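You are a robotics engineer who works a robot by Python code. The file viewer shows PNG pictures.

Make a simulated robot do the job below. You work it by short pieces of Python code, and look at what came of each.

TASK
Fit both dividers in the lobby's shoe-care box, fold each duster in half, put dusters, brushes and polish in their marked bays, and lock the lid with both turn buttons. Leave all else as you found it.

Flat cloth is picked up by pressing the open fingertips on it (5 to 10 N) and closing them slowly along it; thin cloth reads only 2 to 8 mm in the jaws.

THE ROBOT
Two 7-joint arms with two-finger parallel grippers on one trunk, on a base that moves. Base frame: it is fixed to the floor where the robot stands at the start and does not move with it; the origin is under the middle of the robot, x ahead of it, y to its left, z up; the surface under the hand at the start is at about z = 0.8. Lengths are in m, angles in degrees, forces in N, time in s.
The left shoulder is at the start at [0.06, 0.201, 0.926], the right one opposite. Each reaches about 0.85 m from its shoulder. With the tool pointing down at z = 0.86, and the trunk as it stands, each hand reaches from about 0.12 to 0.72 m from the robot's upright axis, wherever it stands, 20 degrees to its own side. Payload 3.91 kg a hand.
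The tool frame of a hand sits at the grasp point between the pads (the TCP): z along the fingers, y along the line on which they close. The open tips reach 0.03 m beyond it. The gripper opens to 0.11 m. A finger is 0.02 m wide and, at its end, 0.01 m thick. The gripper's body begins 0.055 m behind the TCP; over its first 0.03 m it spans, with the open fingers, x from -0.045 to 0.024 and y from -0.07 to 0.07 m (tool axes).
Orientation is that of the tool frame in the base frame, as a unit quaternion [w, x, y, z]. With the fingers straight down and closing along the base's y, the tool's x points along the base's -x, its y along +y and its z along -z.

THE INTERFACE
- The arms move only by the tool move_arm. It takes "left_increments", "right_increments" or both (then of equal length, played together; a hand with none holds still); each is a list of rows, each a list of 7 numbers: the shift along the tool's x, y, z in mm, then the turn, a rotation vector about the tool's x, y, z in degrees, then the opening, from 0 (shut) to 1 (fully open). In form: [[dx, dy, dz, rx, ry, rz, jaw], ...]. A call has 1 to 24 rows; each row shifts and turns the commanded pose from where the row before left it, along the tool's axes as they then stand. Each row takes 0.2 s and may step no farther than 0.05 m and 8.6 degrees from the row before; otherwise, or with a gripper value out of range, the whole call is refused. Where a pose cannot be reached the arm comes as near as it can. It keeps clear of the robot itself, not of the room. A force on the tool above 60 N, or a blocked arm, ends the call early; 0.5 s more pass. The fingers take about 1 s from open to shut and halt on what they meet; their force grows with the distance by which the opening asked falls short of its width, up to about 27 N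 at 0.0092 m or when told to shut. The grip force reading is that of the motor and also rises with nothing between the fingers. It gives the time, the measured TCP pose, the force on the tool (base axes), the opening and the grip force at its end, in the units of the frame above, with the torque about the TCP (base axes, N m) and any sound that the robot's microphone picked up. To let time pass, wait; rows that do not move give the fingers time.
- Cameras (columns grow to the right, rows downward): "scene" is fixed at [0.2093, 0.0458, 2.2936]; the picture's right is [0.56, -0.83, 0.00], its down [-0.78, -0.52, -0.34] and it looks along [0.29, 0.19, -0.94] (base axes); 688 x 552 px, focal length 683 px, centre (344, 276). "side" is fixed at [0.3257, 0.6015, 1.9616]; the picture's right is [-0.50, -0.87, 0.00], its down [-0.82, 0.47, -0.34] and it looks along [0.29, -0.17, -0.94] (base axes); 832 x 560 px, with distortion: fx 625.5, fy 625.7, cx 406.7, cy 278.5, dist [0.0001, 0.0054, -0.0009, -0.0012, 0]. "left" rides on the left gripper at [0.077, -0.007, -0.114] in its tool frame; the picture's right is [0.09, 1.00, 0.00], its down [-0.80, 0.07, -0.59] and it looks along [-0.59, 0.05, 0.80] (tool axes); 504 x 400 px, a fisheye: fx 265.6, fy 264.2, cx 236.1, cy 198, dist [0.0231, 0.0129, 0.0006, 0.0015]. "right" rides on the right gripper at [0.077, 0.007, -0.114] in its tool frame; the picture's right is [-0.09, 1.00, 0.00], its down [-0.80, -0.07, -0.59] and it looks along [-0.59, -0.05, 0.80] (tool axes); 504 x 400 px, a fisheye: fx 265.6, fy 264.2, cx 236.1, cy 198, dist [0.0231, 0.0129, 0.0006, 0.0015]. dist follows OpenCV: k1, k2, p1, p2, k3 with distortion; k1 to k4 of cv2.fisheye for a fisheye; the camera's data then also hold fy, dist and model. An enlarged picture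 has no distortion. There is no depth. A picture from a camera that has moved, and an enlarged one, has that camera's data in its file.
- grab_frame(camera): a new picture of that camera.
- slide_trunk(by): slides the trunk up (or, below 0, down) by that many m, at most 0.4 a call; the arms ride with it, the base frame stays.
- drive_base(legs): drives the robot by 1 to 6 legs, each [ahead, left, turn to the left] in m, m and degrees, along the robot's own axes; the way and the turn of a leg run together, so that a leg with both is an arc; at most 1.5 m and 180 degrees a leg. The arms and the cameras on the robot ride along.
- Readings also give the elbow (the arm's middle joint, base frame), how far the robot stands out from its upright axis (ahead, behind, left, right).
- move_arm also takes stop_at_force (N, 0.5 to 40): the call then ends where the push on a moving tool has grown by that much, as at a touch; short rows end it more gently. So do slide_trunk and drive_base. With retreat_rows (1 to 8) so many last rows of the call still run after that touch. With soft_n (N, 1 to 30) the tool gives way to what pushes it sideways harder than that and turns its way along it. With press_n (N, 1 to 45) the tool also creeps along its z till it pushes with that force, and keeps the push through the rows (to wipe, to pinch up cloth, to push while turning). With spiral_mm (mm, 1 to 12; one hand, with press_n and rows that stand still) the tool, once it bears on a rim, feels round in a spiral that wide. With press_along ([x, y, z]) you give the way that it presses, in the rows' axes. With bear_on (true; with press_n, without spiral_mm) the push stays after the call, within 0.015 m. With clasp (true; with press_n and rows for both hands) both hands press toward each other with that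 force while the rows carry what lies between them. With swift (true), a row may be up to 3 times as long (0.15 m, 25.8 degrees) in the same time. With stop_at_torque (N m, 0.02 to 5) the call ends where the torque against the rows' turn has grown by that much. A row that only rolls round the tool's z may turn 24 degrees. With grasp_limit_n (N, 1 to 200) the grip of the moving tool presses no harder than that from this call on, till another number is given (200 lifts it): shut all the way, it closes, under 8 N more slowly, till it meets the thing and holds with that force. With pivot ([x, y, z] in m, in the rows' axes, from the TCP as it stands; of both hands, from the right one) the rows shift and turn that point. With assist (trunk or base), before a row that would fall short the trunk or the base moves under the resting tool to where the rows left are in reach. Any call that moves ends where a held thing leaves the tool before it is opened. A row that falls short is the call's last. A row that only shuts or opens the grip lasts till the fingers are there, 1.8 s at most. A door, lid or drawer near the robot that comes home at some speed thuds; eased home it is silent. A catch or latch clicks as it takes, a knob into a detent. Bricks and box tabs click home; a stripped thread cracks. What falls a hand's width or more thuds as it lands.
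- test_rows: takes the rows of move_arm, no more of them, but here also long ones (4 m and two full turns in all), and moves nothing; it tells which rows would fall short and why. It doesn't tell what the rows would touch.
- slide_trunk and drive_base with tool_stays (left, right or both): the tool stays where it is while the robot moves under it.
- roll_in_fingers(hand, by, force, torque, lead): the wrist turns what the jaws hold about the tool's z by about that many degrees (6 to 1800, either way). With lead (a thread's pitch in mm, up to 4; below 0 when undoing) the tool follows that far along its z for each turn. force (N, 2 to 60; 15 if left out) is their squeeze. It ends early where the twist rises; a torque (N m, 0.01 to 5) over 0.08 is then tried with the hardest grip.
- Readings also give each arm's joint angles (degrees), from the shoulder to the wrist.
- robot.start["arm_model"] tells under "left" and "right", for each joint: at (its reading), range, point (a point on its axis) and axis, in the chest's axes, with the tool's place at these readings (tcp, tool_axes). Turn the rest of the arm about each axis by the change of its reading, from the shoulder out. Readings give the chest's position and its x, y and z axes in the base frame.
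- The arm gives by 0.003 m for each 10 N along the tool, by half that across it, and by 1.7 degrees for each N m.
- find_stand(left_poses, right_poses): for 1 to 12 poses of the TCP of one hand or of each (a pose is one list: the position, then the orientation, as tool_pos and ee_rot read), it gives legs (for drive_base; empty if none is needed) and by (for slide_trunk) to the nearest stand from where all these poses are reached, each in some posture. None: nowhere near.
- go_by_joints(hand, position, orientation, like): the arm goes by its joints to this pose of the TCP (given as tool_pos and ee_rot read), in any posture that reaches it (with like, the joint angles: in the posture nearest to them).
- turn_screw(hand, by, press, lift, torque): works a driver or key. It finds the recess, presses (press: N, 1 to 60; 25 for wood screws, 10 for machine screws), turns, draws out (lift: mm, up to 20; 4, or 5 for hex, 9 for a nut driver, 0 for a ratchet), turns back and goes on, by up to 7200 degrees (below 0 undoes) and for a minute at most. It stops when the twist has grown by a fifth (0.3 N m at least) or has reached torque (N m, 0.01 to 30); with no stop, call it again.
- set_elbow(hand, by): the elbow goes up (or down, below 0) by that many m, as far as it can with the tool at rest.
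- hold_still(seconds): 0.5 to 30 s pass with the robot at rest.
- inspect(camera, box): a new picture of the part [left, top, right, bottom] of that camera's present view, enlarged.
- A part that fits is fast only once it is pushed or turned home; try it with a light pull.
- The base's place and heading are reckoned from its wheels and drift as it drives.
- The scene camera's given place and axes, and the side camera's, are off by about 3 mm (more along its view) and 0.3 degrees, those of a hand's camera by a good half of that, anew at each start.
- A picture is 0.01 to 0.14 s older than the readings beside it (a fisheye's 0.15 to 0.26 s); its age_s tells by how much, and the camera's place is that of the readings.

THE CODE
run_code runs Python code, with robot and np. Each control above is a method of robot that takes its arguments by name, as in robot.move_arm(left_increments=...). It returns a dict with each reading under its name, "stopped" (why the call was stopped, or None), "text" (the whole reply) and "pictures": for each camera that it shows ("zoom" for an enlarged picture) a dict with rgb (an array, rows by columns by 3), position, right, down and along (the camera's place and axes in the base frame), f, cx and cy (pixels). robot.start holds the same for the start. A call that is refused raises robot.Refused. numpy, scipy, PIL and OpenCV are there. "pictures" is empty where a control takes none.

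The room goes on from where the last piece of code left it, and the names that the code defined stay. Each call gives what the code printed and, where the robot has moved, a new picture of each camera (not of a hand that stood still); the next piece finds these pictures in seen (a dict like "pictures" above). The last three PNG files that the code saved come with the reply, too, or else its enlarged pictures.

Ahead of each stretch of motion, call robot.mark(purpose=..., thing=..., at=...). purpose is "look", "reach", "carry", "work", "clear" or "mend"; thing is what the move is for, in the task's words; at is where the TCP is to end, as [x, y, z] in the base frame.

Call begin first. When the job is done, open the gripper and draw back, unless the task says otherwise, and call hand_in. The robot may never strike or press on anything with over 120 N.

Request:
begin()

```text
The code runs in /workdir/runs/start0.
time: 0.0
left_tool_pos: [0.3392, 0.4804, 0.9991]
left_ee_rot: [-0.001, 0.001, 1.0, 0.0]
left_contact_force: [0.0, 0.0, 0.0]
left_wrist_torque: [0.0, 0.0, 0.0]
left_grip_width: 0.1101
left_gripper_force: 0.1
left_joint angles: [28.9, 2.0, -1.9, 84.3, -17.2, 83.4, -30.4]
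left_elbow: [0.07, 0.323, 1.241]
right_tool_pos: [0.444, 0.0351, 0.9958]
right_ee_rot: [-0.001, 0.0, 1.0, 0.0]
right_contact_force: [0.0, 0.0, 0.0]
right_wrist_torque: [0.0, 0.0, 0.0]
right_grip_width: 0.1101
right_gripper_force: 0.0
right_joint angles: [-41.8, 36.0, -3.7, 71.7, -13.4, 85.1, 41.1]
right_elbow: [0.208, -0.171, 1.228]
trunk travel left (down, up): [-0.37, 0.22]
robot x, y, heading: [0.0032, 0.0009, 0.0]
stands out: [0.5, 0.29, 0.55, 0.3]
chest position: [0.0013, 0.001, 0.9257]
chest axes: [[1.0, 0.0, -0.0014], [0.0, 1.0, -0.0011], [0.0014, 0.0011, 1.0]]
at 0 s; pictures: scene, right, left, side
```

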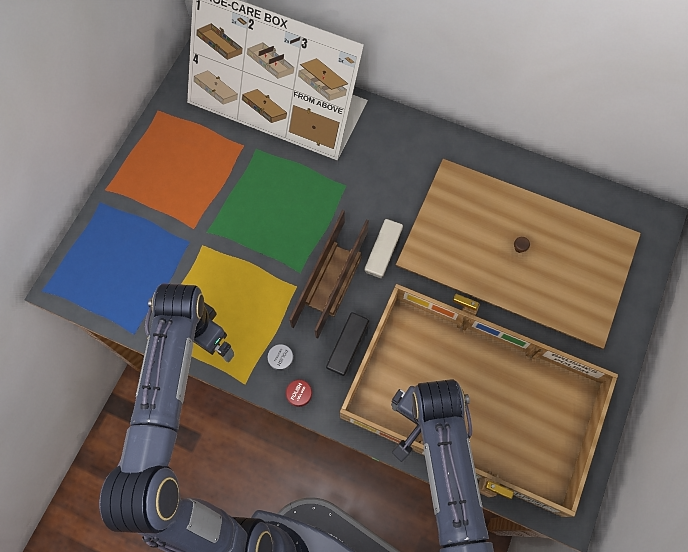

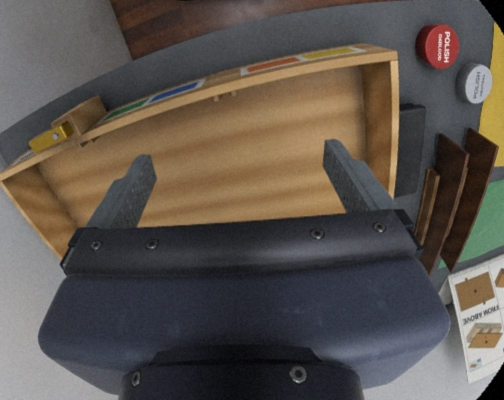

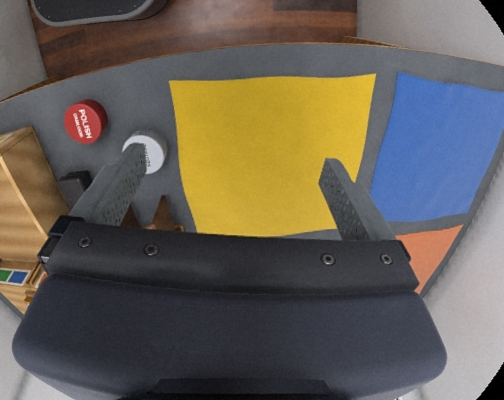

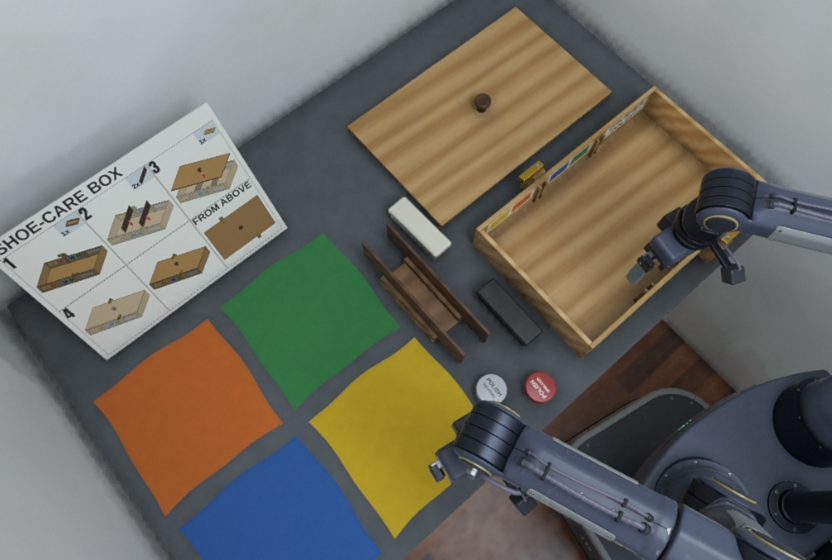

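```python
import json
print(robot.start.keys())
for k,v in robot.start['pictures'].items():
    print(k,{a:(b if a!='rgb' else b.shape) for a,b in v.items()})
print(robot.start['arm_model'])
r=robot.inspect(camera='side',box=[0,100,290,360])
r=robot.inspect(camera='scene',box=[180,0,370,165])
r=robot.inspect(camera='scene',box=[330,270,630,530])
```

```text
dict_keys(['stopped', 'text', 'time', 'left_tool_pos', 'left_ee_rot', 'left_contact_force', 'left_wrist_torque', 'left_grip_width', 'left_gripper_force', 'left_joint angles', 'left_elbow', 'right_tool_pos', 'right_ee_rot', 'right_contact_force', 'right_wrist_torque', 'right_grip_width', 'right_gripper_force', 'right_joint angles', 'right_elbow', 'trunk travel left (down, up)', 'robot x, y, heading', 'stands out', 'chest position', 'chest axes', 'pictures', 'arm_model'])
scene {'position': array([0.2093, 0.0458, 2.2936]), 'right': array([ 0.5571, -0.8304,  0.    ]), 'down': array([-0.7795, -0.523 , -0.3447]), 'along': array([ 0.2863,  0.192 , -0.9387]), 'f': 683.3, 'cx': 344.0, 'cy': 276.0, 'age_s': 0.109, 'rgb': (552, 688, 3)}
right {'position': array([0.3667, 0.0412, 1.1104]), 'right': array([ 0.087 ,  0.9963, -0.0017]), 'down': array([ 0.8025, -0.0691,  0.5928]), 'along': array([ 0.5903, -0.0529, -0.8054]), 'f': 265.6, 'cx': 236.1, 'cy': 198.0, 'fy': 264.2, 'dist': array([0.0231, 0.0129, 0.0006, 0.0015]), 'model': 'fisheye', 'age_s': 0.169, 'rgb': (400, 504, 3)}
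left {'position': array([0.2625, 0.4735, 1.1146]), 'right': array([-8.760e-02,  9.962e-01, -8.000e-04]), 'down': array([0.8027, 0.0711, 0.5922]), 'along': array([ 0.59  ,  0.0512, -0.8058]), 'f': 265.6, 'cx': 236.1, 'cy': 198.0, 'fy': 264.2, 'dist': array([0.0231, 0.0129, 0.0006, 0.0015]), 'model': 'fisheye', 'age_s': 0.207, 'rgb': (400, 504, 3)}
side {'position': array([0.3257, 0.6015, 1.9616]), 'right': array([-0.5004, -0.8658,  0.    ]), 'down': array([-0.8157,  0.4715, -0.3353]), 'along': array([ 0.2903, -0.1678, -0.9421]), 'f': 625.5, 'cx': 406.7, 'cy': 278.5, 'fy': 625.7, 'dist': array([ 0.0001,  0.0054, -0.0009, -0.0012,  0.    ]), 'model': 'radial', 'age_s': 0.09, 'rgb': (560, 832, 3)}
{'left': {'at': [28.93, 1.98, -1.86, 84.34, -17.23, 83.38, -30.4], 'range': [[-129.0, 129.0], [-84.0, 118.0], [-147.0, 147.0], [2.0, 152.0], [-164.0, 164.0], [-115.0, 115.0], [-172.0, 172.0]], 'point': [[0.0589, 0.1454, -0.1507], [0.0587, 0.2004, 0.0005], [0.0616, 0.2366, 0.0952], [0.0684, 0.3212, 0.3161], [0.154, 0.3713, 0.3048], [0.336, 0.4778, 0.2808], [0.3361, 0.4779, 0.2108]], 'axis': [[-0.0014, 0.3419, 0.9398], [-0.4833, 0.8225, -0.2999], [-0.0289, -0.3574, -0.9335], [-0.5115, 0.8077, -0.2933], [-0.8575, -0.5019, 0.1131], [-0.5051, 0.8631, 0.001], [-0.0014, -0.002, 1.0]], 'slides': [False, False, False, False, False, False, False], 'tcp': [0.3363, 0.4782, 0.0758], 'tool_axes': [[-1.0, 0.001, -0.0014], [0.001, 1.0, 0.002], [0.0014, 0.002, -1.0]]}, 'right': {'at': [-41.75, 36.04, -3.73, 71.72, -13.41, 85.14, 41.13], 'range': [[-129.0, 129.0], [-84.0, 118.0], [-147.0, 147.0], [2.0, 152.0], [-164.0, 164.0], [-115.0, 115.0], [-172.0, 172.0]], 'point': [[0.0589, -0.1471, -0.151], [0.0587, -0.2024, 0.0001], [0.103, -0.1933, 0.0908], [0.2066, -0.1721, 0.3025], [0.2815, -0.1066, 0.2942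], [0.4407, 0.0325, 0.2768], [0.4409, 0.0326, 0.2068]], 'axis': [[0.0014, 0.344, -0.939], [-0.6663, 0.7005, 0.2556], [0.4377, 0.0898, 0.8946], [-0.6256, 0.745, 0.2313], [0.7505, 0.6558, -0.0824], [-0.658, 0.753, 0.0001], [0.0017, 0.0016, -1.0]], 'slides': [False, False, False, False, False, False, False], 'tcp': [0.4411, 0.0328, 0.0717], 'tool_axes': [[-1.0, -0.0004, -0.0017], [-0.0004, 1.0, 0.0016], [0.0017, 0.0016, -1.0]]}}
at 0 s; pictures: 002_zoom.png, 003_zoom.png, 004_zoom.png
```

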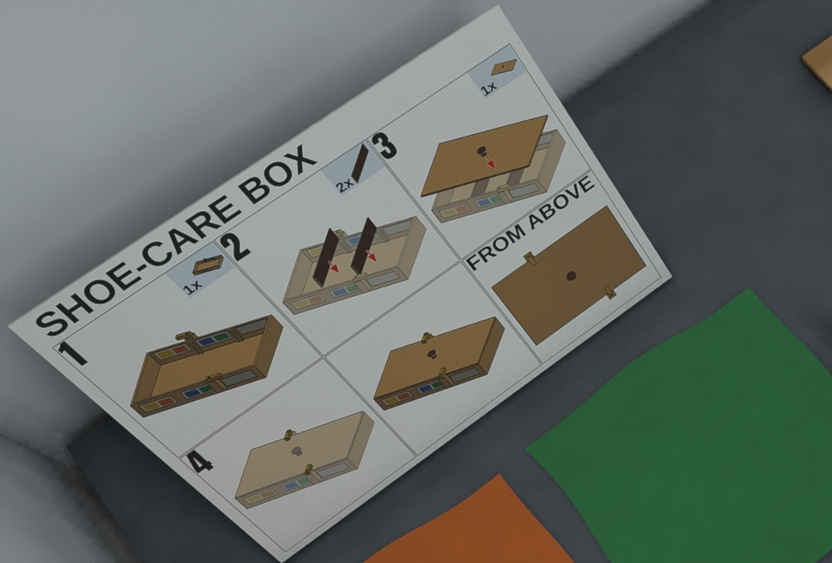

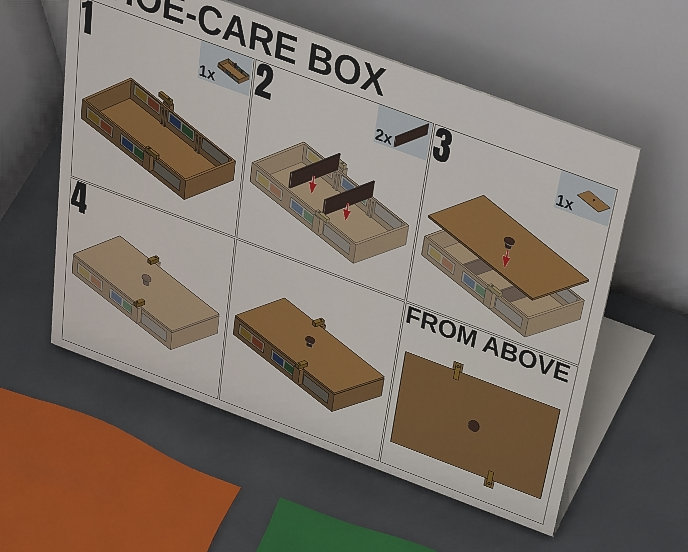

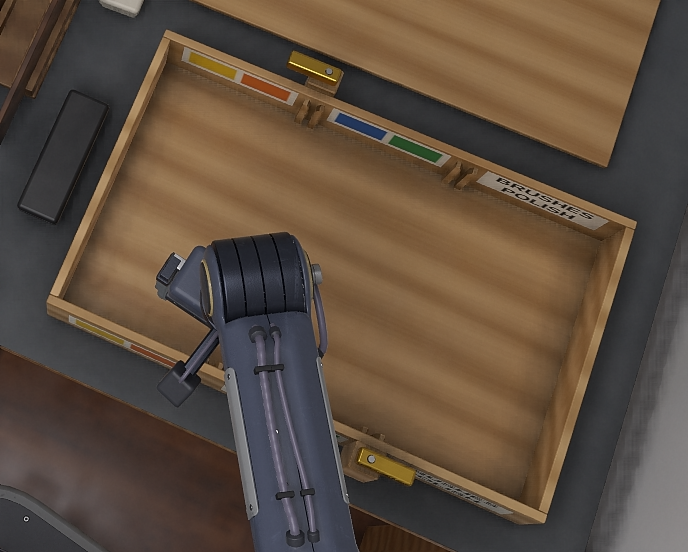

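```python
Z={}
Z['a']=robot.inspect(camera='scene',box=[420,280,545,380])['pictures']['zoom']
Z['b']=robot.inspect(camera='scene',box=[270,200,420,350])['pictures']['zoom']
Z['c']=robot.inspect(camera='side',box=[345,185,560,370])['pictures']['zoom']
print({a:(b if a!='rgb' else b.shape) for a,b in Z['a'].items()})
```

```text
{'position': array([0.2093, 0.0458, 2.2936]), 'right': array([ 0.5571, -0.8304,  0.    ]), 'down': array([-0.7795, -0.523 , -0.3447]), 'along': array([ 0.2863,  0.192 , -0.9387]), 'f': 3761.0, 'cx': -418.3, 'cy': -21.2, 'age_s': 0.109, 'rgb': (552, 688, 3)}
at 0 s; pictures: 005_zoom.png, 006_zoom.png, 007_zoom.png
```

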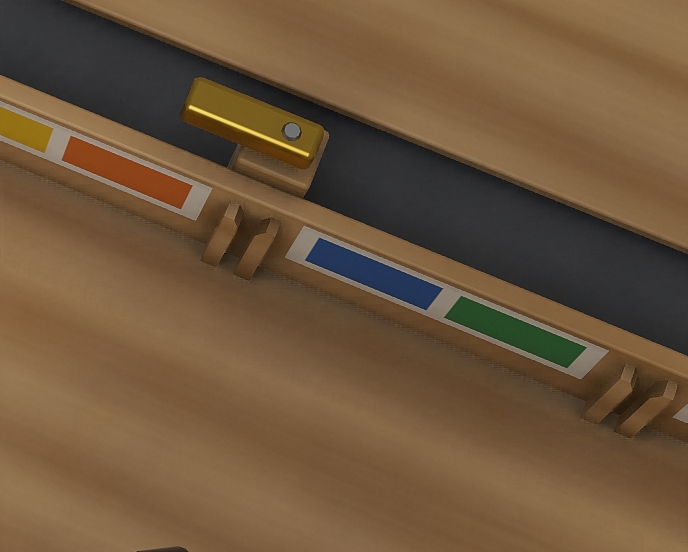

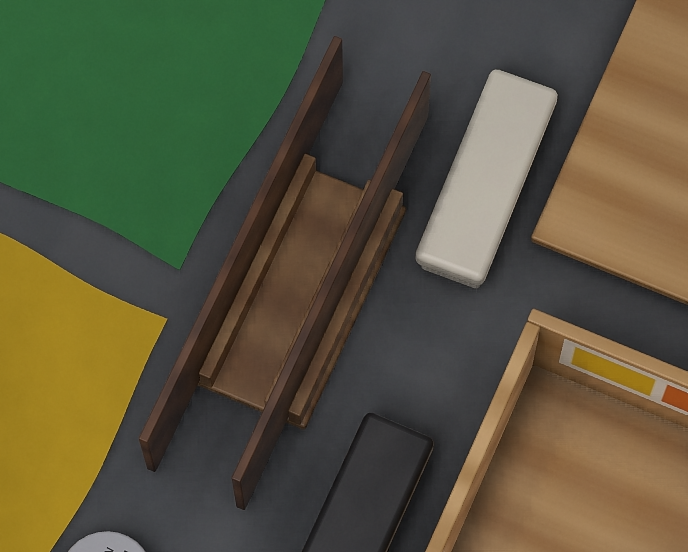

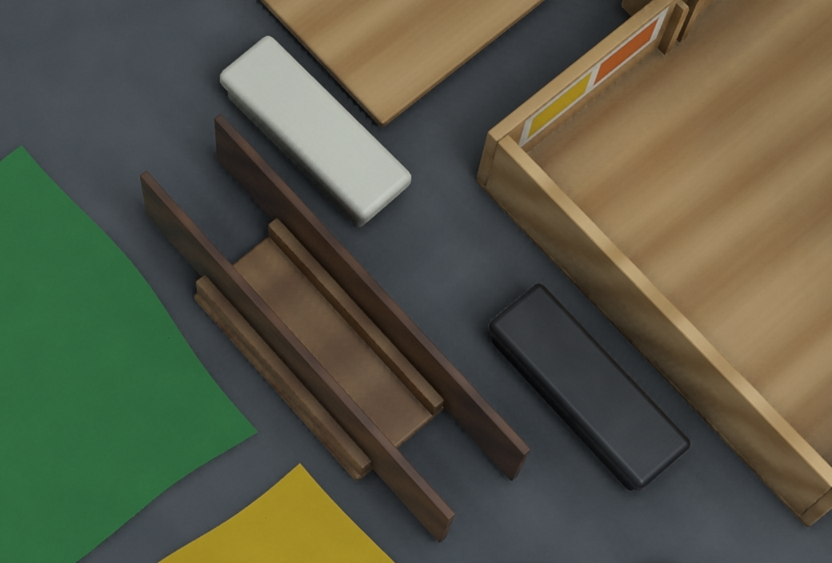

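```python
Z['d']=robot.inspect(camera='side',box=[470,125,620,250])['pictures']['zoom']
Z['e']=robot.inspect(camera='scene',box=[450,440,560,530])['pictures']['zoom']
Z['f']=robot.inspect(camera='right',box=[0,50,260,200])['pictures']['zoom']
```

```text
at 0 s; pictures: 008_zoom.png, 009_zoom.png, 010_zoom.png
```

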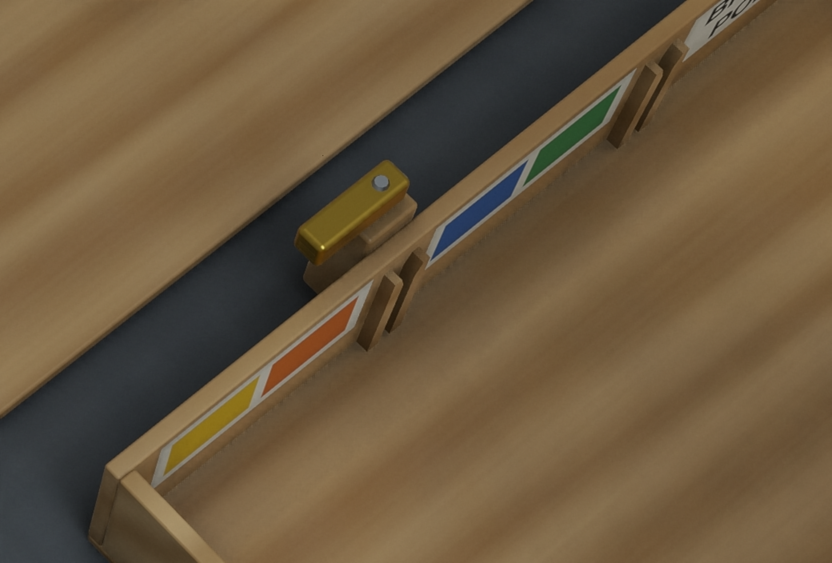

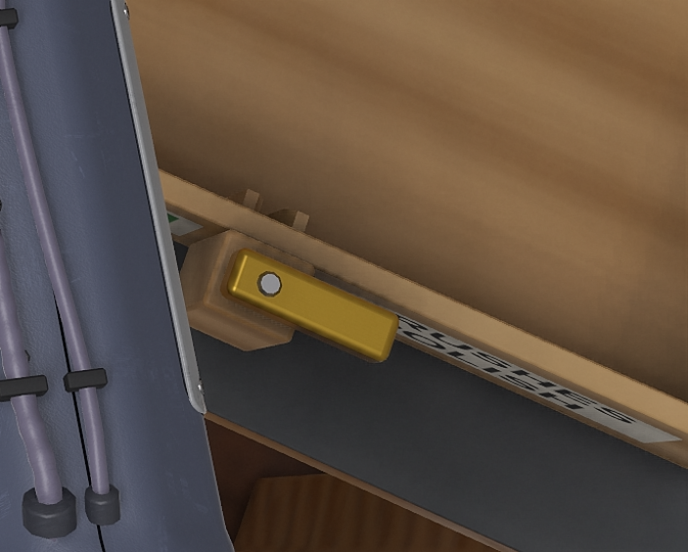

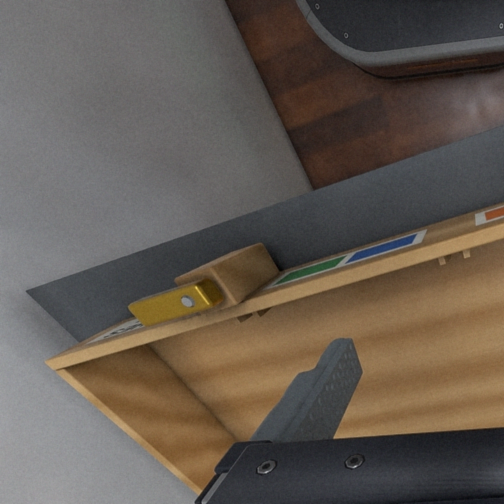

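```python
import cv2
from PIL import Image, ImageDraw
from scipy.spatial.transform import Rotation as Rot
np.set_printoptions(precision=4,suppress=True,linewidth=160)
def camR(c):
    M=np.array([c['right'],c['down'],c['along']],float)
    U,S,Vt=np.linalg.svd(M); return U@Vt
def camK(c): return np.array([[c['f'],0,c['cx']],[0,c.get('fy',c['f']),c['cy']],[0,0,1.]])
def ray(c,uv):
    p=np.array(uv,float).reshape(-1,1,2)
    m=c.get('model')
    if m=='fisheye': n=cv2.fisheye.undistortPoints(p,camK(c),np.array(c['dist'],float)).reshape(-1,2)
    elif m=='radial': n=cv2.undistortPoints(p,camK(c),np.array(c['dist'],float)).reshape(-1,2)
    else: n=(p.reshape(-1,2)-[c['cx'],c['cy']])/[c['f'],c.get('fy',c['f'])]
    d=np.c_[n,np.ones(len(n))]@camR(c)
    d/=np.linalg.norm(d,axis=1)[:,None]
    return d if np.ndim(uv)>1 else d[0]
def proj(c,P):
    P=np.array(P,float); one=P.ndim==1
    Q=(P.reshape(-1,3)-c['position'])@camR(c).T
    m=c.get('model')
    if m=='fisheye':
        r=np.hypot(Q[:,0],Q[:,1]); th=np.arctan2(r,Q[:,2]); k=c['dist']
        td=th*(1+k[0]*th**2+k[1]*th**4+k[2]*th**6+k[3]*th**8)
        n=Q[:,:2]*(td/np.maximum(r,1e-9))[:,None]
    elif m=='radial':
        x=Q[:,0]/Q[:,2];y=Q[:,1]/Q[:,2];k=c['dist'];r2=x*x+y*y
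        s=1+k[0]*r2+k[1]*r2**2+k[4]*r2**3
        n=np.c_[x*s+2*k[2]*x*y+k[3]*(r2+2*x*x), y*s+k[2]*(r2+2*y*y)+2*k[3]*x*y]
    else: n=Q[:,:2]/Q[:,2:]
    uv=n*[c['f'],c.get('fy',c['f'])]+[c['cx'],c['cy']]
    return uv[0] if one else uv
def onz(c,uv,z):
    d=ray(c,uv); o=np.array(c['position'])
    return o+d*((z-o[2])/d[...,2])[...,None] if d.ndim>1 else o+d*(z-o[2])/d[2]
def tri(*obs):
    A=np.zeros((3,3));b=np.zeros(3);L=[]
    for c,uv in obs:
        d=ray(c,uv);o=np.array(c['position']);M=np.eye(3)-np.outer(d,d);A+=M;b+=M@o;L.append((M,o))
    P=np.linalg.solve(A,b)
    return P,[round(float(np.linalg.norm(M@(P-o)))*1000,1) for M,o in L]
def ortho(c,x0,x1,y0,y1,z,res=0.001,fn=None,grid=0.05):
    # x up, y to the left
    xs=np.arange(x1,x0,-res);ys=np.arange(y1,y0,-res)
    X,Y=np.meshgrid(xs,ys,indexing='ij')
    uv=proj(c,np.c_[X.ravel(),Y.ravel(),np.full(X.size,z)]).reshape(*X.shape,2).astype(np.float32)
    im=cv2.remap(np.ascontiguousarray(c['rgb']),uv[...,0],uv[...,1],cv2.INTER_CUBIC)
    if fn:
        o=im.copy()
        if grid:
            for x in np.arange(np.ceil(x0/grid)*grid,x1,grid):
                r=int(round((x1-x)/res)); cv2.line(o,(0,r),(o.shape[1],r),(0,255,255),1); cv2.putText(o,'%.2f'%x,(2,r-2),0,0.4,(255,255,255),1)
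            for y in np.arange(np.ceil(y0/grid)*grid,y1,grid):
                r=int(round((y1-y)/res)); cv2.line(o,(r,0),(r,o.shape[0]),(0,255,255),1); cv2.putText(o,'%.2f'%y,(r+2,12),0,0.4,(255,255,255),1)
            o=cv2.addWeighted(o,0.5,im,0.5,0)
        Image.fromarray(o).save(fn)
    return im
S0=robot.start['pictures']
for n,o in dict(
 boxFLtop=((Z['b'],(534,311)),(Z['c'],(489,131))),
 lidNL=((Z['b'],(533,238)),(Z['c'],(383,122))),
 greenNR=((Z['b'],(179,269)),(Z['c'],(257,432))),
 yellowFR=((Z['b'],(167,319)),(Z['c'],(301,464))),
 div1far=((Z['b'],(338,38)),(Z['c'],(144,174))),
 div2far=((Z['b'],(426,73)),(Z['c'],(219,117))),
 div1near=((Z['b'],(144,441)),(Z['c'],(451,517))),
 div2near=((Z['b'],(238,479)),(Z['c'],(526,453))),
 div1nearb=((Z['b'],(151,470)),(Z['c'],(441,541))),
 div2nearb=((Z['b'],(241,507)),(Z['c'],(515,477))),
 pinF=((Z['a'],(292,131)),(Z['d'],(381,183))),
 ).items(): print(n,*tri(*o))
ortho(S0['scene'],0.2,1.05,-0.4,1.0,0.8,0.00125,'o1.png',0.1);ortho(S0['side'],0.2,1.05,-0.4,1.0,0.8,0.00125,'o2.png',0.1);
```

```text
boxFLtop [0.6955 0.2323 0.8464] [3.9, 3.9]
lidNL [0.7604 0.2684 0.7772] [4.3, 4.3]
greenNR [0.6179 0.4495 0.7653] [5.2, 5.2]
yellowFR [0.5848 0.4357 0.7674] [5.4, 5.4]
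div1far [0.7849 0.4365 0.8359] [4.6, 4.6]
div2far [0.7946 0.3757 0.8386] [4.6, 4.6]
div1near [0.4959 0.3842 0.8395] [5.1, 5.1]
div2near [0.5074 0.3238 0.8393] [5.7, 5.7]
div1nearb [0.4959 0.385  0.7735] [5.3, 5.3]
div2nearb [0.5067 0.3235 0.779 ] [5.2, 5.2]
pinF [0.7403 0.0667 0.8758] [4.4, 4.4]
at 0 s; pictures: o1.png, o2.png
```

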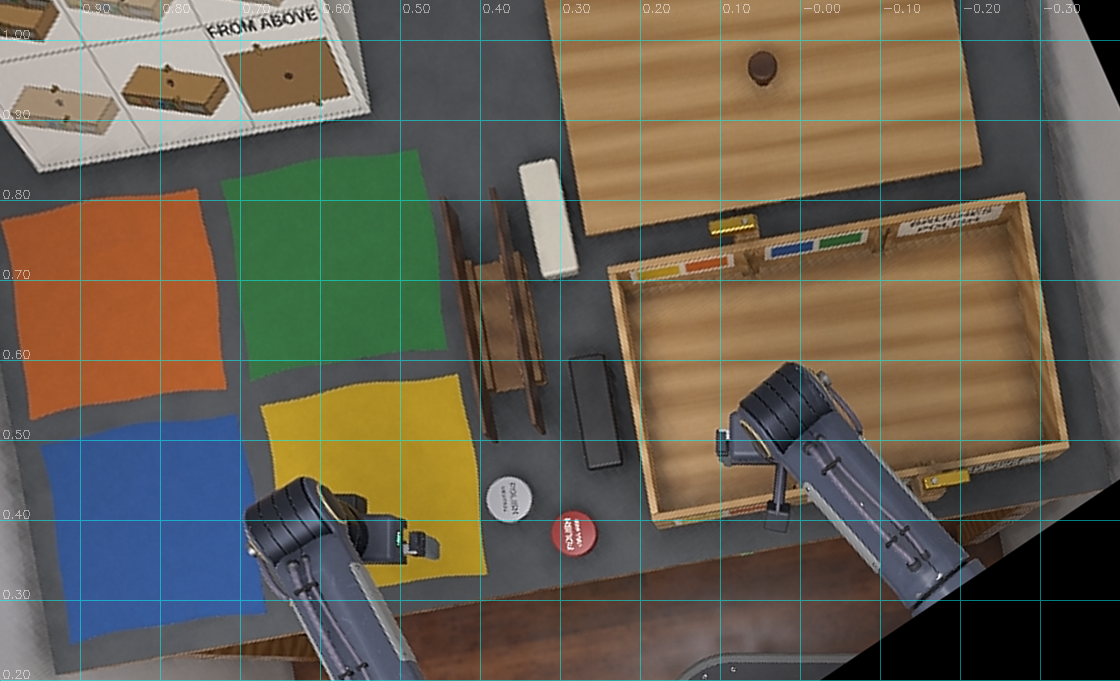

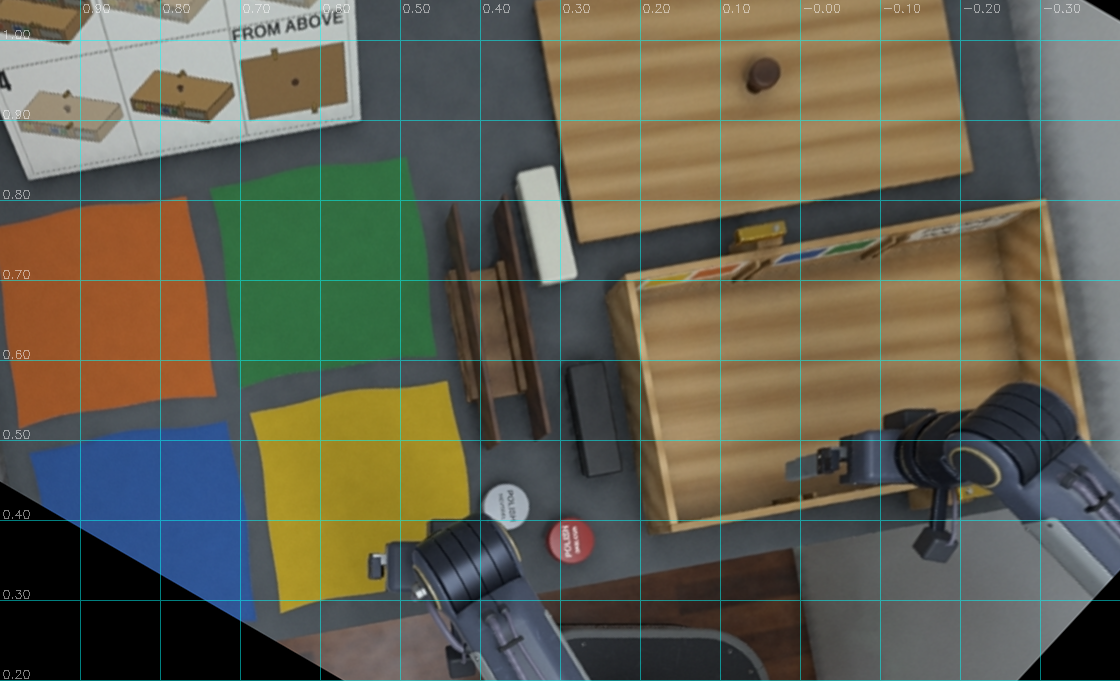

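```python
def up(c,box,fn,s=4):
    im=Image.fromarray(c['rgb']).crop(box); im=im.resize((im.width*s,im.height*s),Image.BICUBIC); im.save(fn)
Z['g']=robot.inspect(camera='right',box=[320,10,504,160])['pictures']['zoom']
Z['h']=robot.inspect(camera='left',box=[0,60,210,260])['pictures']['zoom']
Z['i']=robot.inspect(camera='left',box=[310,50,504,260])['pictures']['zoom']
```

```text
at 0 s; pictures: 011_zoom.png, 012_zoom.png, 013_zoom.png
```

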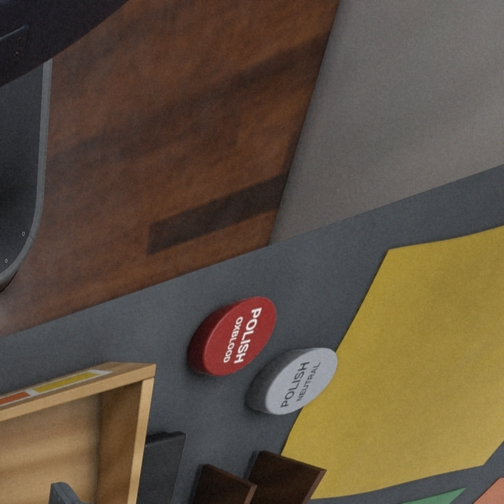

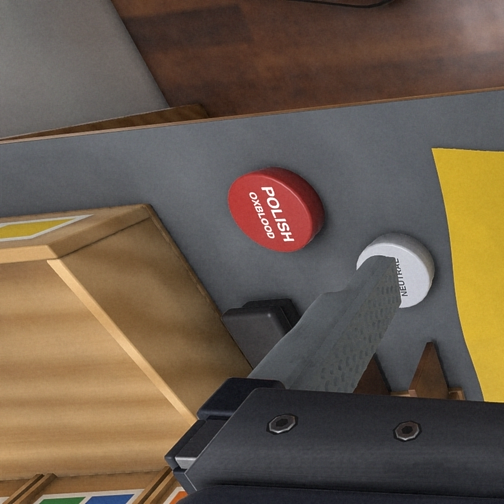

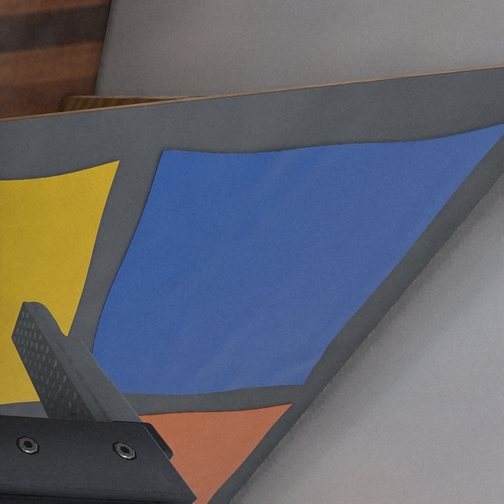

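```python
Z['j']=robot.inspect(camera='scene',box=[225,320,375,440])['pictures']['zoom']
Z['k']=robot.inspect(camera='side',box=[450,300,650,435])['pictures']['zoom']
Z['l']=robot.inspect(camera='scene',box=[30,170,260,355])['pictures']['zoom']
```

```text
at 0 s; pictures: 014_zoom.png, 015_zoom.png, 016_zoom.png
```

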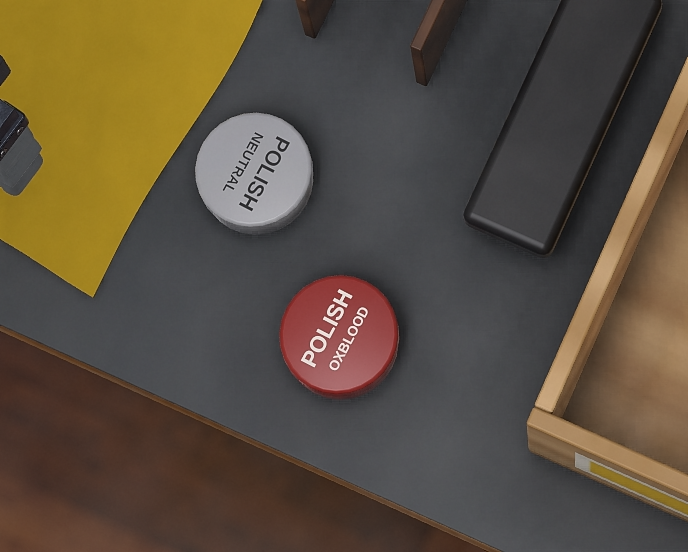

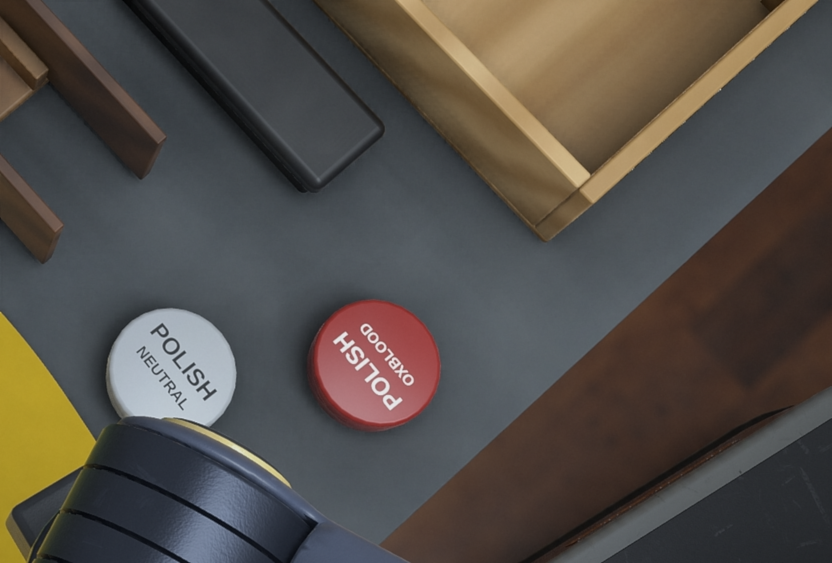

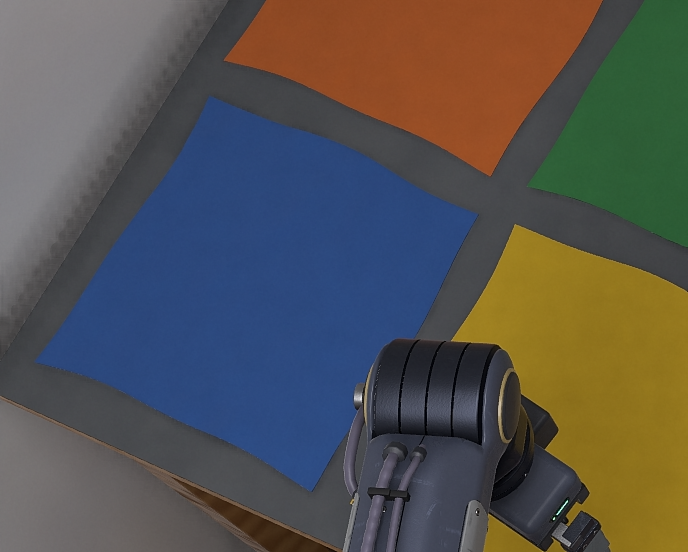

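```python
Z['m']=robot.inspect(camera='side',box=[150,370,430,560])['pictures']['zoom']
Z['n']=robot.inspect(camera='side',box=[440,0,680,162])['pictures']['zoom']
Z['o']=robot.inspect(camera='scene',box=[490,210,670,390])['pictures']['zoom']
```

```text
at 0 s; pictures: 017_zoom.png, 018_zoom.png, 019_zoom.png
```

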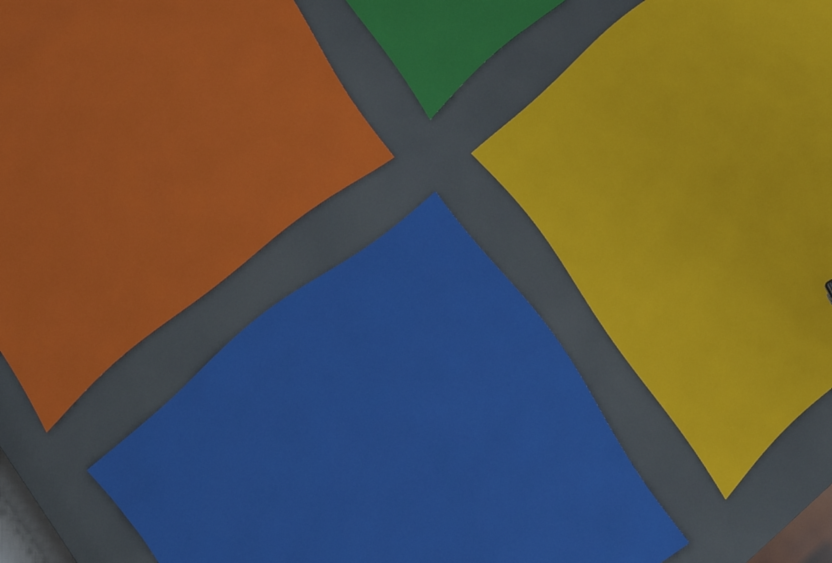

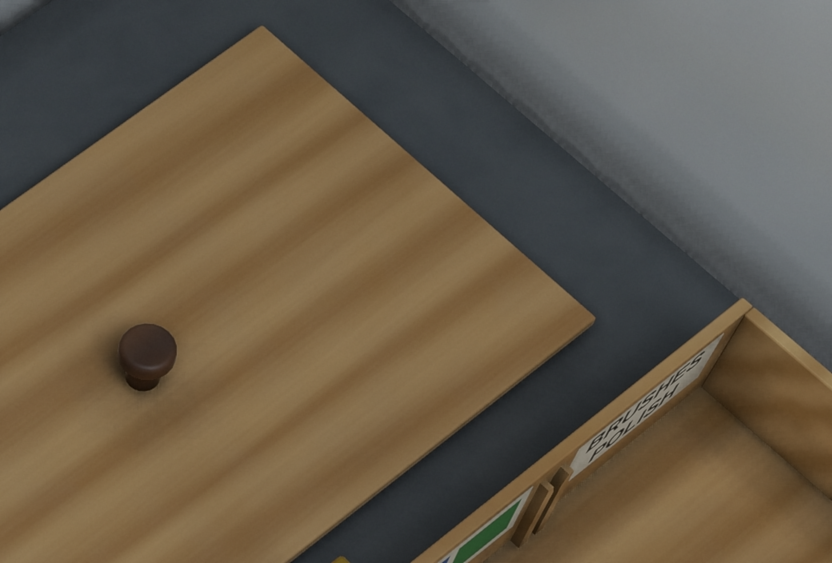

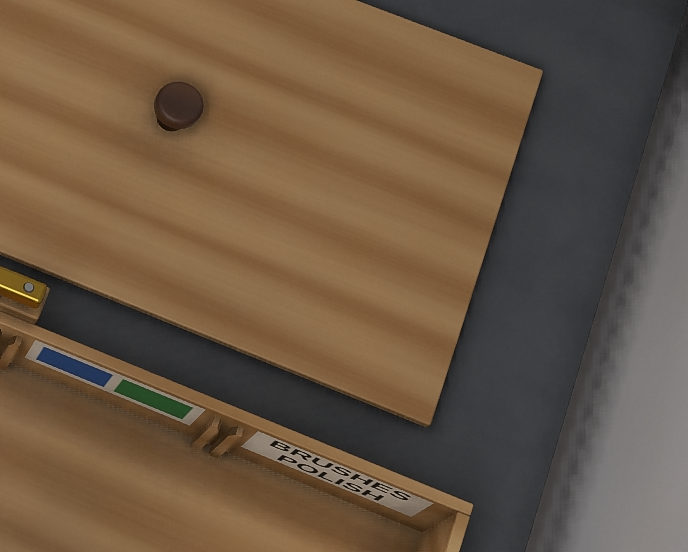

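```python
from scipy.optimize import least_squares
def qR(q): return Rot.from_quat([q[1],q[2],q[3],q[0]]).as_matrix()
def Rq(R):
    q=Rot.from_matrix(R).as_quat(); return [float(q[3]),float(q[0]),float(q[1]),float(q[2])]
own=dict(a='scene',b='scene',c='side',d='side',e='scene',f='right',g='right',h='left',i='left',j='scene',k='side',l='scene',m='side',n='side',o='scene')
for k in Z:
    Z[k]['name']=own[k]
    Z[k]['Rt']=qR(robot.start[own[k]+'_ee_rot']) if own[k] in('left','right') else np.eye(3)
for k in S0:
    S0[k]['name']=k; S0[k]['Rt']=qR(robot.start[k+'_ee_rot']) if k in('left','right') else np.eye(3)
CAL={k:np.zeros(6) for k in S0}
def fix(c,cal=None):
    p=(cal or CAL)[c['name']]; Rt=c['Rt']
    dR=Rot.from_rotvec(Rt@p[:3]).as_matrix()
    o=dict(c); M=camR(c)@dR.T
    o['right'],o['down'],o['along']=M; o['position']=np.array(c['position'])+Rt@p[3:]
    return o
OBS={
 'boxFL':[(Z['b'],(534,311)),(Z['c'],(489,131))],
 'lidNL':[(Z['b'],(533,238)),(Z['c'],(383,122))],
 'c_gNR':[(Z['b'],(179,269)),(Z['c'],(257,432))],
 'c_yFR':[(Z['b'],(167,319)),(Z['c'],(301,464))],
 'd1far':[(Z['b'],(338,38)),(Z['c'],(144,174))],
 'd2far':[(Z['b'],(426,73)),(Z['c'],(219,117))],
 'd1near':[(Z['b'],(144,441)),(Z['c'],(451,517))],
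 'd2near':[(Z['b'],(238,479)),(Z['c'],(526,453))],
 'pinF':[(Z['a'],(292,131)),(Z['d'],(381,183))],
 'pinN':[(Z['e'],(270,284)),(Z['f'],(187,301))],
 'red':[(Z['j'],(339.5,333)),(Z['k'],(379,361.5)),(Z['h'],(270,210)),(Z['g'],(239,336))],
 'grey':[(Z['j'],(254,169)),(Z['k'],(173,372)),(Z['g'],(301,381))],
 'c_yNR':[(Z['j'],(94,297)),(Z['h'],(431,148)),(Z['g'],(387,249))],
 'boxNL':[(Z['j'],(528,419)),(Z['k'],(591,202)),(Z['g'],(155,365)),(Z['h'],(44,245))],
 'c_yNL':[(Z['m'],(726,499)),(Z['i'],(120,160))],
 'c_bNR':[(Z['m'],(690,543)),(Z['i'],(163,150)),(Z['l'],(312,491))],
 'c_bFL':[(Z['m'],(87,469)),(Z['i'],(305,384)),(Z['l'],(209,96))],
 'c_oNL':[(Z['m'],(47,433)),(Z['i'],(291,404)),(Z['l'],(224,61))],
 'c_oNR':[(Z['m'],(395,157)),(Z['l'],(491,177))],
 'c_gNL':[(Z['m'],(431,121)),(Z['l'],(528,187))],
 'c_yFL':[(Z['m'],(471,153)),(Z['l'],(514,224))],
 'c_bFR':[(Z['m'],(437,191)),(Z['l'],(478,215))],
 'knob':[(Z['n'],(148,349)),(Z['o'],(179,104))],
 'lidFR':[(Z['n'],(262,26)),(Z['o'],(543,70))],
 'lidNR':[(Z['n'],(595,319)),(Z['o'],(431,424))],
 'boxFR':[(Z['n'],(743,298)),(Z['o'],(473,505))],
}
def bundle(OBS,extra=None,verbose=True):
    names=list(OBS); cams=['scene','side','left','right']
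    x0=np.r_[np.zeros(24),0.78,np.concatenate([tri(*[(fix(c),uv) for c,uv in OBS[n]])[0] for n in names])]
    def res(x,det=False):
        cal={k:x[6*i:6*i+6] for i,k in enumerate(cams)}; r=[]
        for k in cams:
            s=1 if k in('scene','side') else 0.55
            r+=list(cal[k][:3]/np.radians(0.3*s))+list(cal[k][3:]/(0.003*s))
        P={n:x[25+3*i:28+3*i] for i,n in enumerate(names)}; cache={}; D={}
        for n in names:
            for c,uv in OBS[n]:
                if id(c) not in cache: cache[id(c)]=fix(c,cal)
                e=(proj(cache[id(c)],P[n])-uv); r+=list(e/1.2); D.setdefault(n,[]).append(np.round(e,1).tolist())
            if n.startswith('c_'): r.append((P[n][2]-x[24])/0.0007)
        if extra: r+=extra(P,x[24])
        return (cal,P,D) if det else np.array(r)
    s=least_squares(res,x0,loss='soft_l1',x_scale=0.001)
    cal,P,D=res(s.x,True)
    if verbose:
        print('zc',s.x[24])
        for k in cal: print(k,np.degrees(cal[k][:3]),cal[k][3:]*1000)
        for n in names: print(n,P[n],D[n])
    return cal,P,s.x[24]
ex=lambda P,z:[(P['boxFL'][2]-P['boxFR'][2])/0.0007,(P['boxFL'][2]-P['boxNL'][2])/0.0007,(P['pinF'][2]-P['pinN'][2])/0.0007,(P['red'][2]-P['grey'][2])/0.0007]
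cal,PT,zc=bundle(OBS,ex)
CAL.update(cal)
```

```text
zc 0.7992996653088422
scene [0.3319 0.1254 0.2808] [-0.8249  1.3562 -1.107 ]
side [-0.1331 -0.1252  0.0727] [0.4611 0.7892 1.2735]
left [-0.0491  0.0012 -0.2002] [-0.5775 -0.1062  4.0826]
right [-0.0318 -0.0045  0.3181] [ 0.4588 -0.5219 -3.4628]
boxFL [0.6846 0.2405 0.878 ] [[0.0, -1.6], [1.2, 0.5]]
lidNL [0.7476 0.2761 0.8108] [[0.3, -0.6], [0.3, 0.6]]
c_gNR [0.6081 0.4525 0.7993] [[-0.0, -0.0], [0.0, -0.0]]
c_yFR [0.5763 0.4391 0.7994] [[0.2, 0.3], [-0.3, 0.0]]
d1far [0.7703 0.4402 0.8702] [[-0.1, 0.1], [-0.1, -0.1]]
d2far [0.7803 0.3809 0.8718] [[-0.1, 0.2], [-0.1, -0.2]]
d1near [0.4901 0.3884 0.8672] [[0.1, -0.2], [0.1, 0.2]]
d2near [0.5016 0.3292 0.8665] [[-0.6, 0.7], [-0.3, -0.9]]
pinF [0.73   0.0781 0.903 ] [[0.2, 0.1], [-0.2, 0.2]]
pinN [ 0.4294 -0.1429  0.9029] [[0.0, -0.4], [-0.5, -0.4]]
red [0.3759 0.289  0.8215] [[-0.6, 1.0], [-0.5, 1.0], [-0.8, 2.7], [-0.9, 1.2]]
grey [0.4175 0.3692 0.8213] [[-1.0, -0.0], [0.5, -0.4], [-0.0, 0.8]]
c_yNR [0.3276 0.4003 0.7991] [[1.0, -0.7], [0.0, -0.7], [0.5, -0.3]]
boxNL [0.3855 0.1871 0.8783] [[-0.1, 0.8], [0.1, -1.4], [0.6, -0.3], [1.0, -0.3]]
c_yNL [0.2863 0.6475 0.7994] [[-0.2, 0.1], [-0.4, -0.2]]
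c_bNR [0.2766 0.6772 0.7994] [[-0.8, -0.4], [0.0, -0.4], [0.1, 0.8]]
c_bFL [0.4858 0.9628 0.7995] [[-0.3, 1.5], [-1.6, 0.2], [0.7, -0.1]]
c_oNL [0.5167 0.9748 0.799 ] [[0.4, -0.6], [1.7, 0.1], [-0.2, -0.3]]
c_oNR [0.5575 0.7277 0.7993] [[0.2, -0.0], [-0.2, -0.2]]
c_gNL [0.5665 0.6985 0.7992] [[0.3, -0.8], [-1.5, 0.0]]
c_yFL [0.536  0.6863 0.7994] [[-0.1, 0.6], [0.8, -0.2]]
c_bFR [0.5261 0.7148 0.7994] [[-0.2, 0.5], [0.9, -0.0]]
knob [0.9417 0.0596 0.8405] [[0.3, 0.5], [0.3, -0.6]]
lidFR [ 1.1375 -0.1584  0.81  ] [[-0.2, -0.3], [-0.1, 0.3]]
lidNR [ 0.8377 -0.2138  0.8085] [[-0.3, -0.6], [-0.4, 0.8]]
boxFR [ 0.7742 -0.2506  0.8779] [[0.5, 0.1], [-0.1, -0.6]]
at 0 s; pictures: none, as the robot has not moved
```

```python
TH=np.radians(10.3)
RT=Rot.from_euler('z',TH).as_matrix()
def W(p): return np.array(p,float)@RT.T   # table frame -> base
def T(p): return np.array(p,float)@RT
for n in PT: print(n,T(PT[n]))
def orthoT(c,x0,x1,y0,y1,z,res=0.001,fn=None,grid=0.05,gain=1.0,pts=None):
    xs=x1-res*np.arange(int(round((x1-x0)/res)));ys=y1-res*np.arange(int(round((y1-y0)/res)))
    X,Y=np.meshgrid(xs,ys,indexing='ij')
    uv=proj(c,W(np.c_[X.ravel(),Y.ravel(),np.full(X.size,z)])).reshape(*X.shape,2).astype(np.float32)
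    im=cv2.remap(np.ascontiguousarray(c['rgb']),uv[...,0],uv[...,1],cv2.INTER_CUBIC)
    if fn:
        im2=np.clip(im*float(gain),0,255).astype(np.uint8); o=im2.copy()
        if grid:
            for x in np.arange(np.ceil(x0/grid)*grid,x1,grid):
                r=int(round((x1-x)/res)); cv2.line(o,(0,r),(o.shape[1],r),(0,255,255),1)
            for y in np.arange(np.ceil(y0/grid)*grid,y1,grid):
                r=int(round((y1-y)/res)); cv2.line(o,(r,0),(r,o.shape[0]),(0,255,255),1)
            o=cv2.addWeighted(o,0.3,im2,0.7,0)
            for x in np.arange(np.ceil(x0/grid)*grid,x1,grid): cv2.putText(o,'%.2f'%x,(2,int(round((x1-x)/res))-2),0,0.4,(255,255,255),1)
            for y in np.arange(np.ceil(y0/grid)*grid,y1,grid): cv2.putText(o,'%.2f'%y,(int(round((y1-y)/res))+2,12),0,0.4,(255,255,255),1)
        for p in (pts or []): cv2.drawMarker(o,(int(round((y1-p[1])/res)),int(round((x1-p[0])/res))),(255,0,255),cv2.MARKER_CROSS,10,1)
        Image.fromarray(o).save(fn)
    return im
orthoT(fix(S0['scene']),0.0,1.25,-0.55,1.05,0.8,0.0015,'o1.png',0.1)
orthoT(fix(S0['scene']),-0.6,1.25,-0.9,1.3,0.0,0.0025,'o2.png',0.1)
orthoT(fix(S0['side']),-0.6,1.25,-0.9,1.3,0.0,0.0025,'o3.png',0.1);
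```

```text
boxFL [0.7166 0.1143 0.878 ]
lidNL [0.7849 0.138  0.8108]
c_gNR [0.6792 0.3365 0.7993]
c_yFR [0.6455 0.3289 0.7994]
d1far [0.8366 0.2953 0.8702]
d2far [0.8358 0.2353 0.8718]
d1near [0.5516 0.2945 0.8672]
d2near [0.5524 0.2342 0.8665]
pinF [ 0.7322 -0.0537  0.903 ]
pinN [ 0.3969 -0.2173  0.9029]
red [0.4215 0.2171 0.8215]
grey [0.4768 0.2886 0.8213]
c_yNR [0.3939 0.3353 0.7991]
boxNL [0.4127 0.1151 0.8783]
c_yNL [0.3974 0.5859 0.7994]
c_bNR [0.3933 0.6168 0.7994]
c_bFL [0.6501 0.8604 0.7995]
c_oNL [0.6826 0.8667 0.799 ]
c_oNR [0.6786 0.6163 0.7993]
c_gNL [0.6822 0.5859 0.7992]
c_yFL [0.6501 0.5794 0.7994]
c_bFR [0.6454 0.6092 0.7994]
knob [ 0.9372 -0.1097  0.8405]
lidFR [ 1.0909 -0.3592  0.81  ]
lidNR [ 0.7859 -0.3601  0.8085]
boxFR [ 0.7169 -0.385   0.8779]
at 0 s; pictures: o1.png, o2.png, o3.png
```

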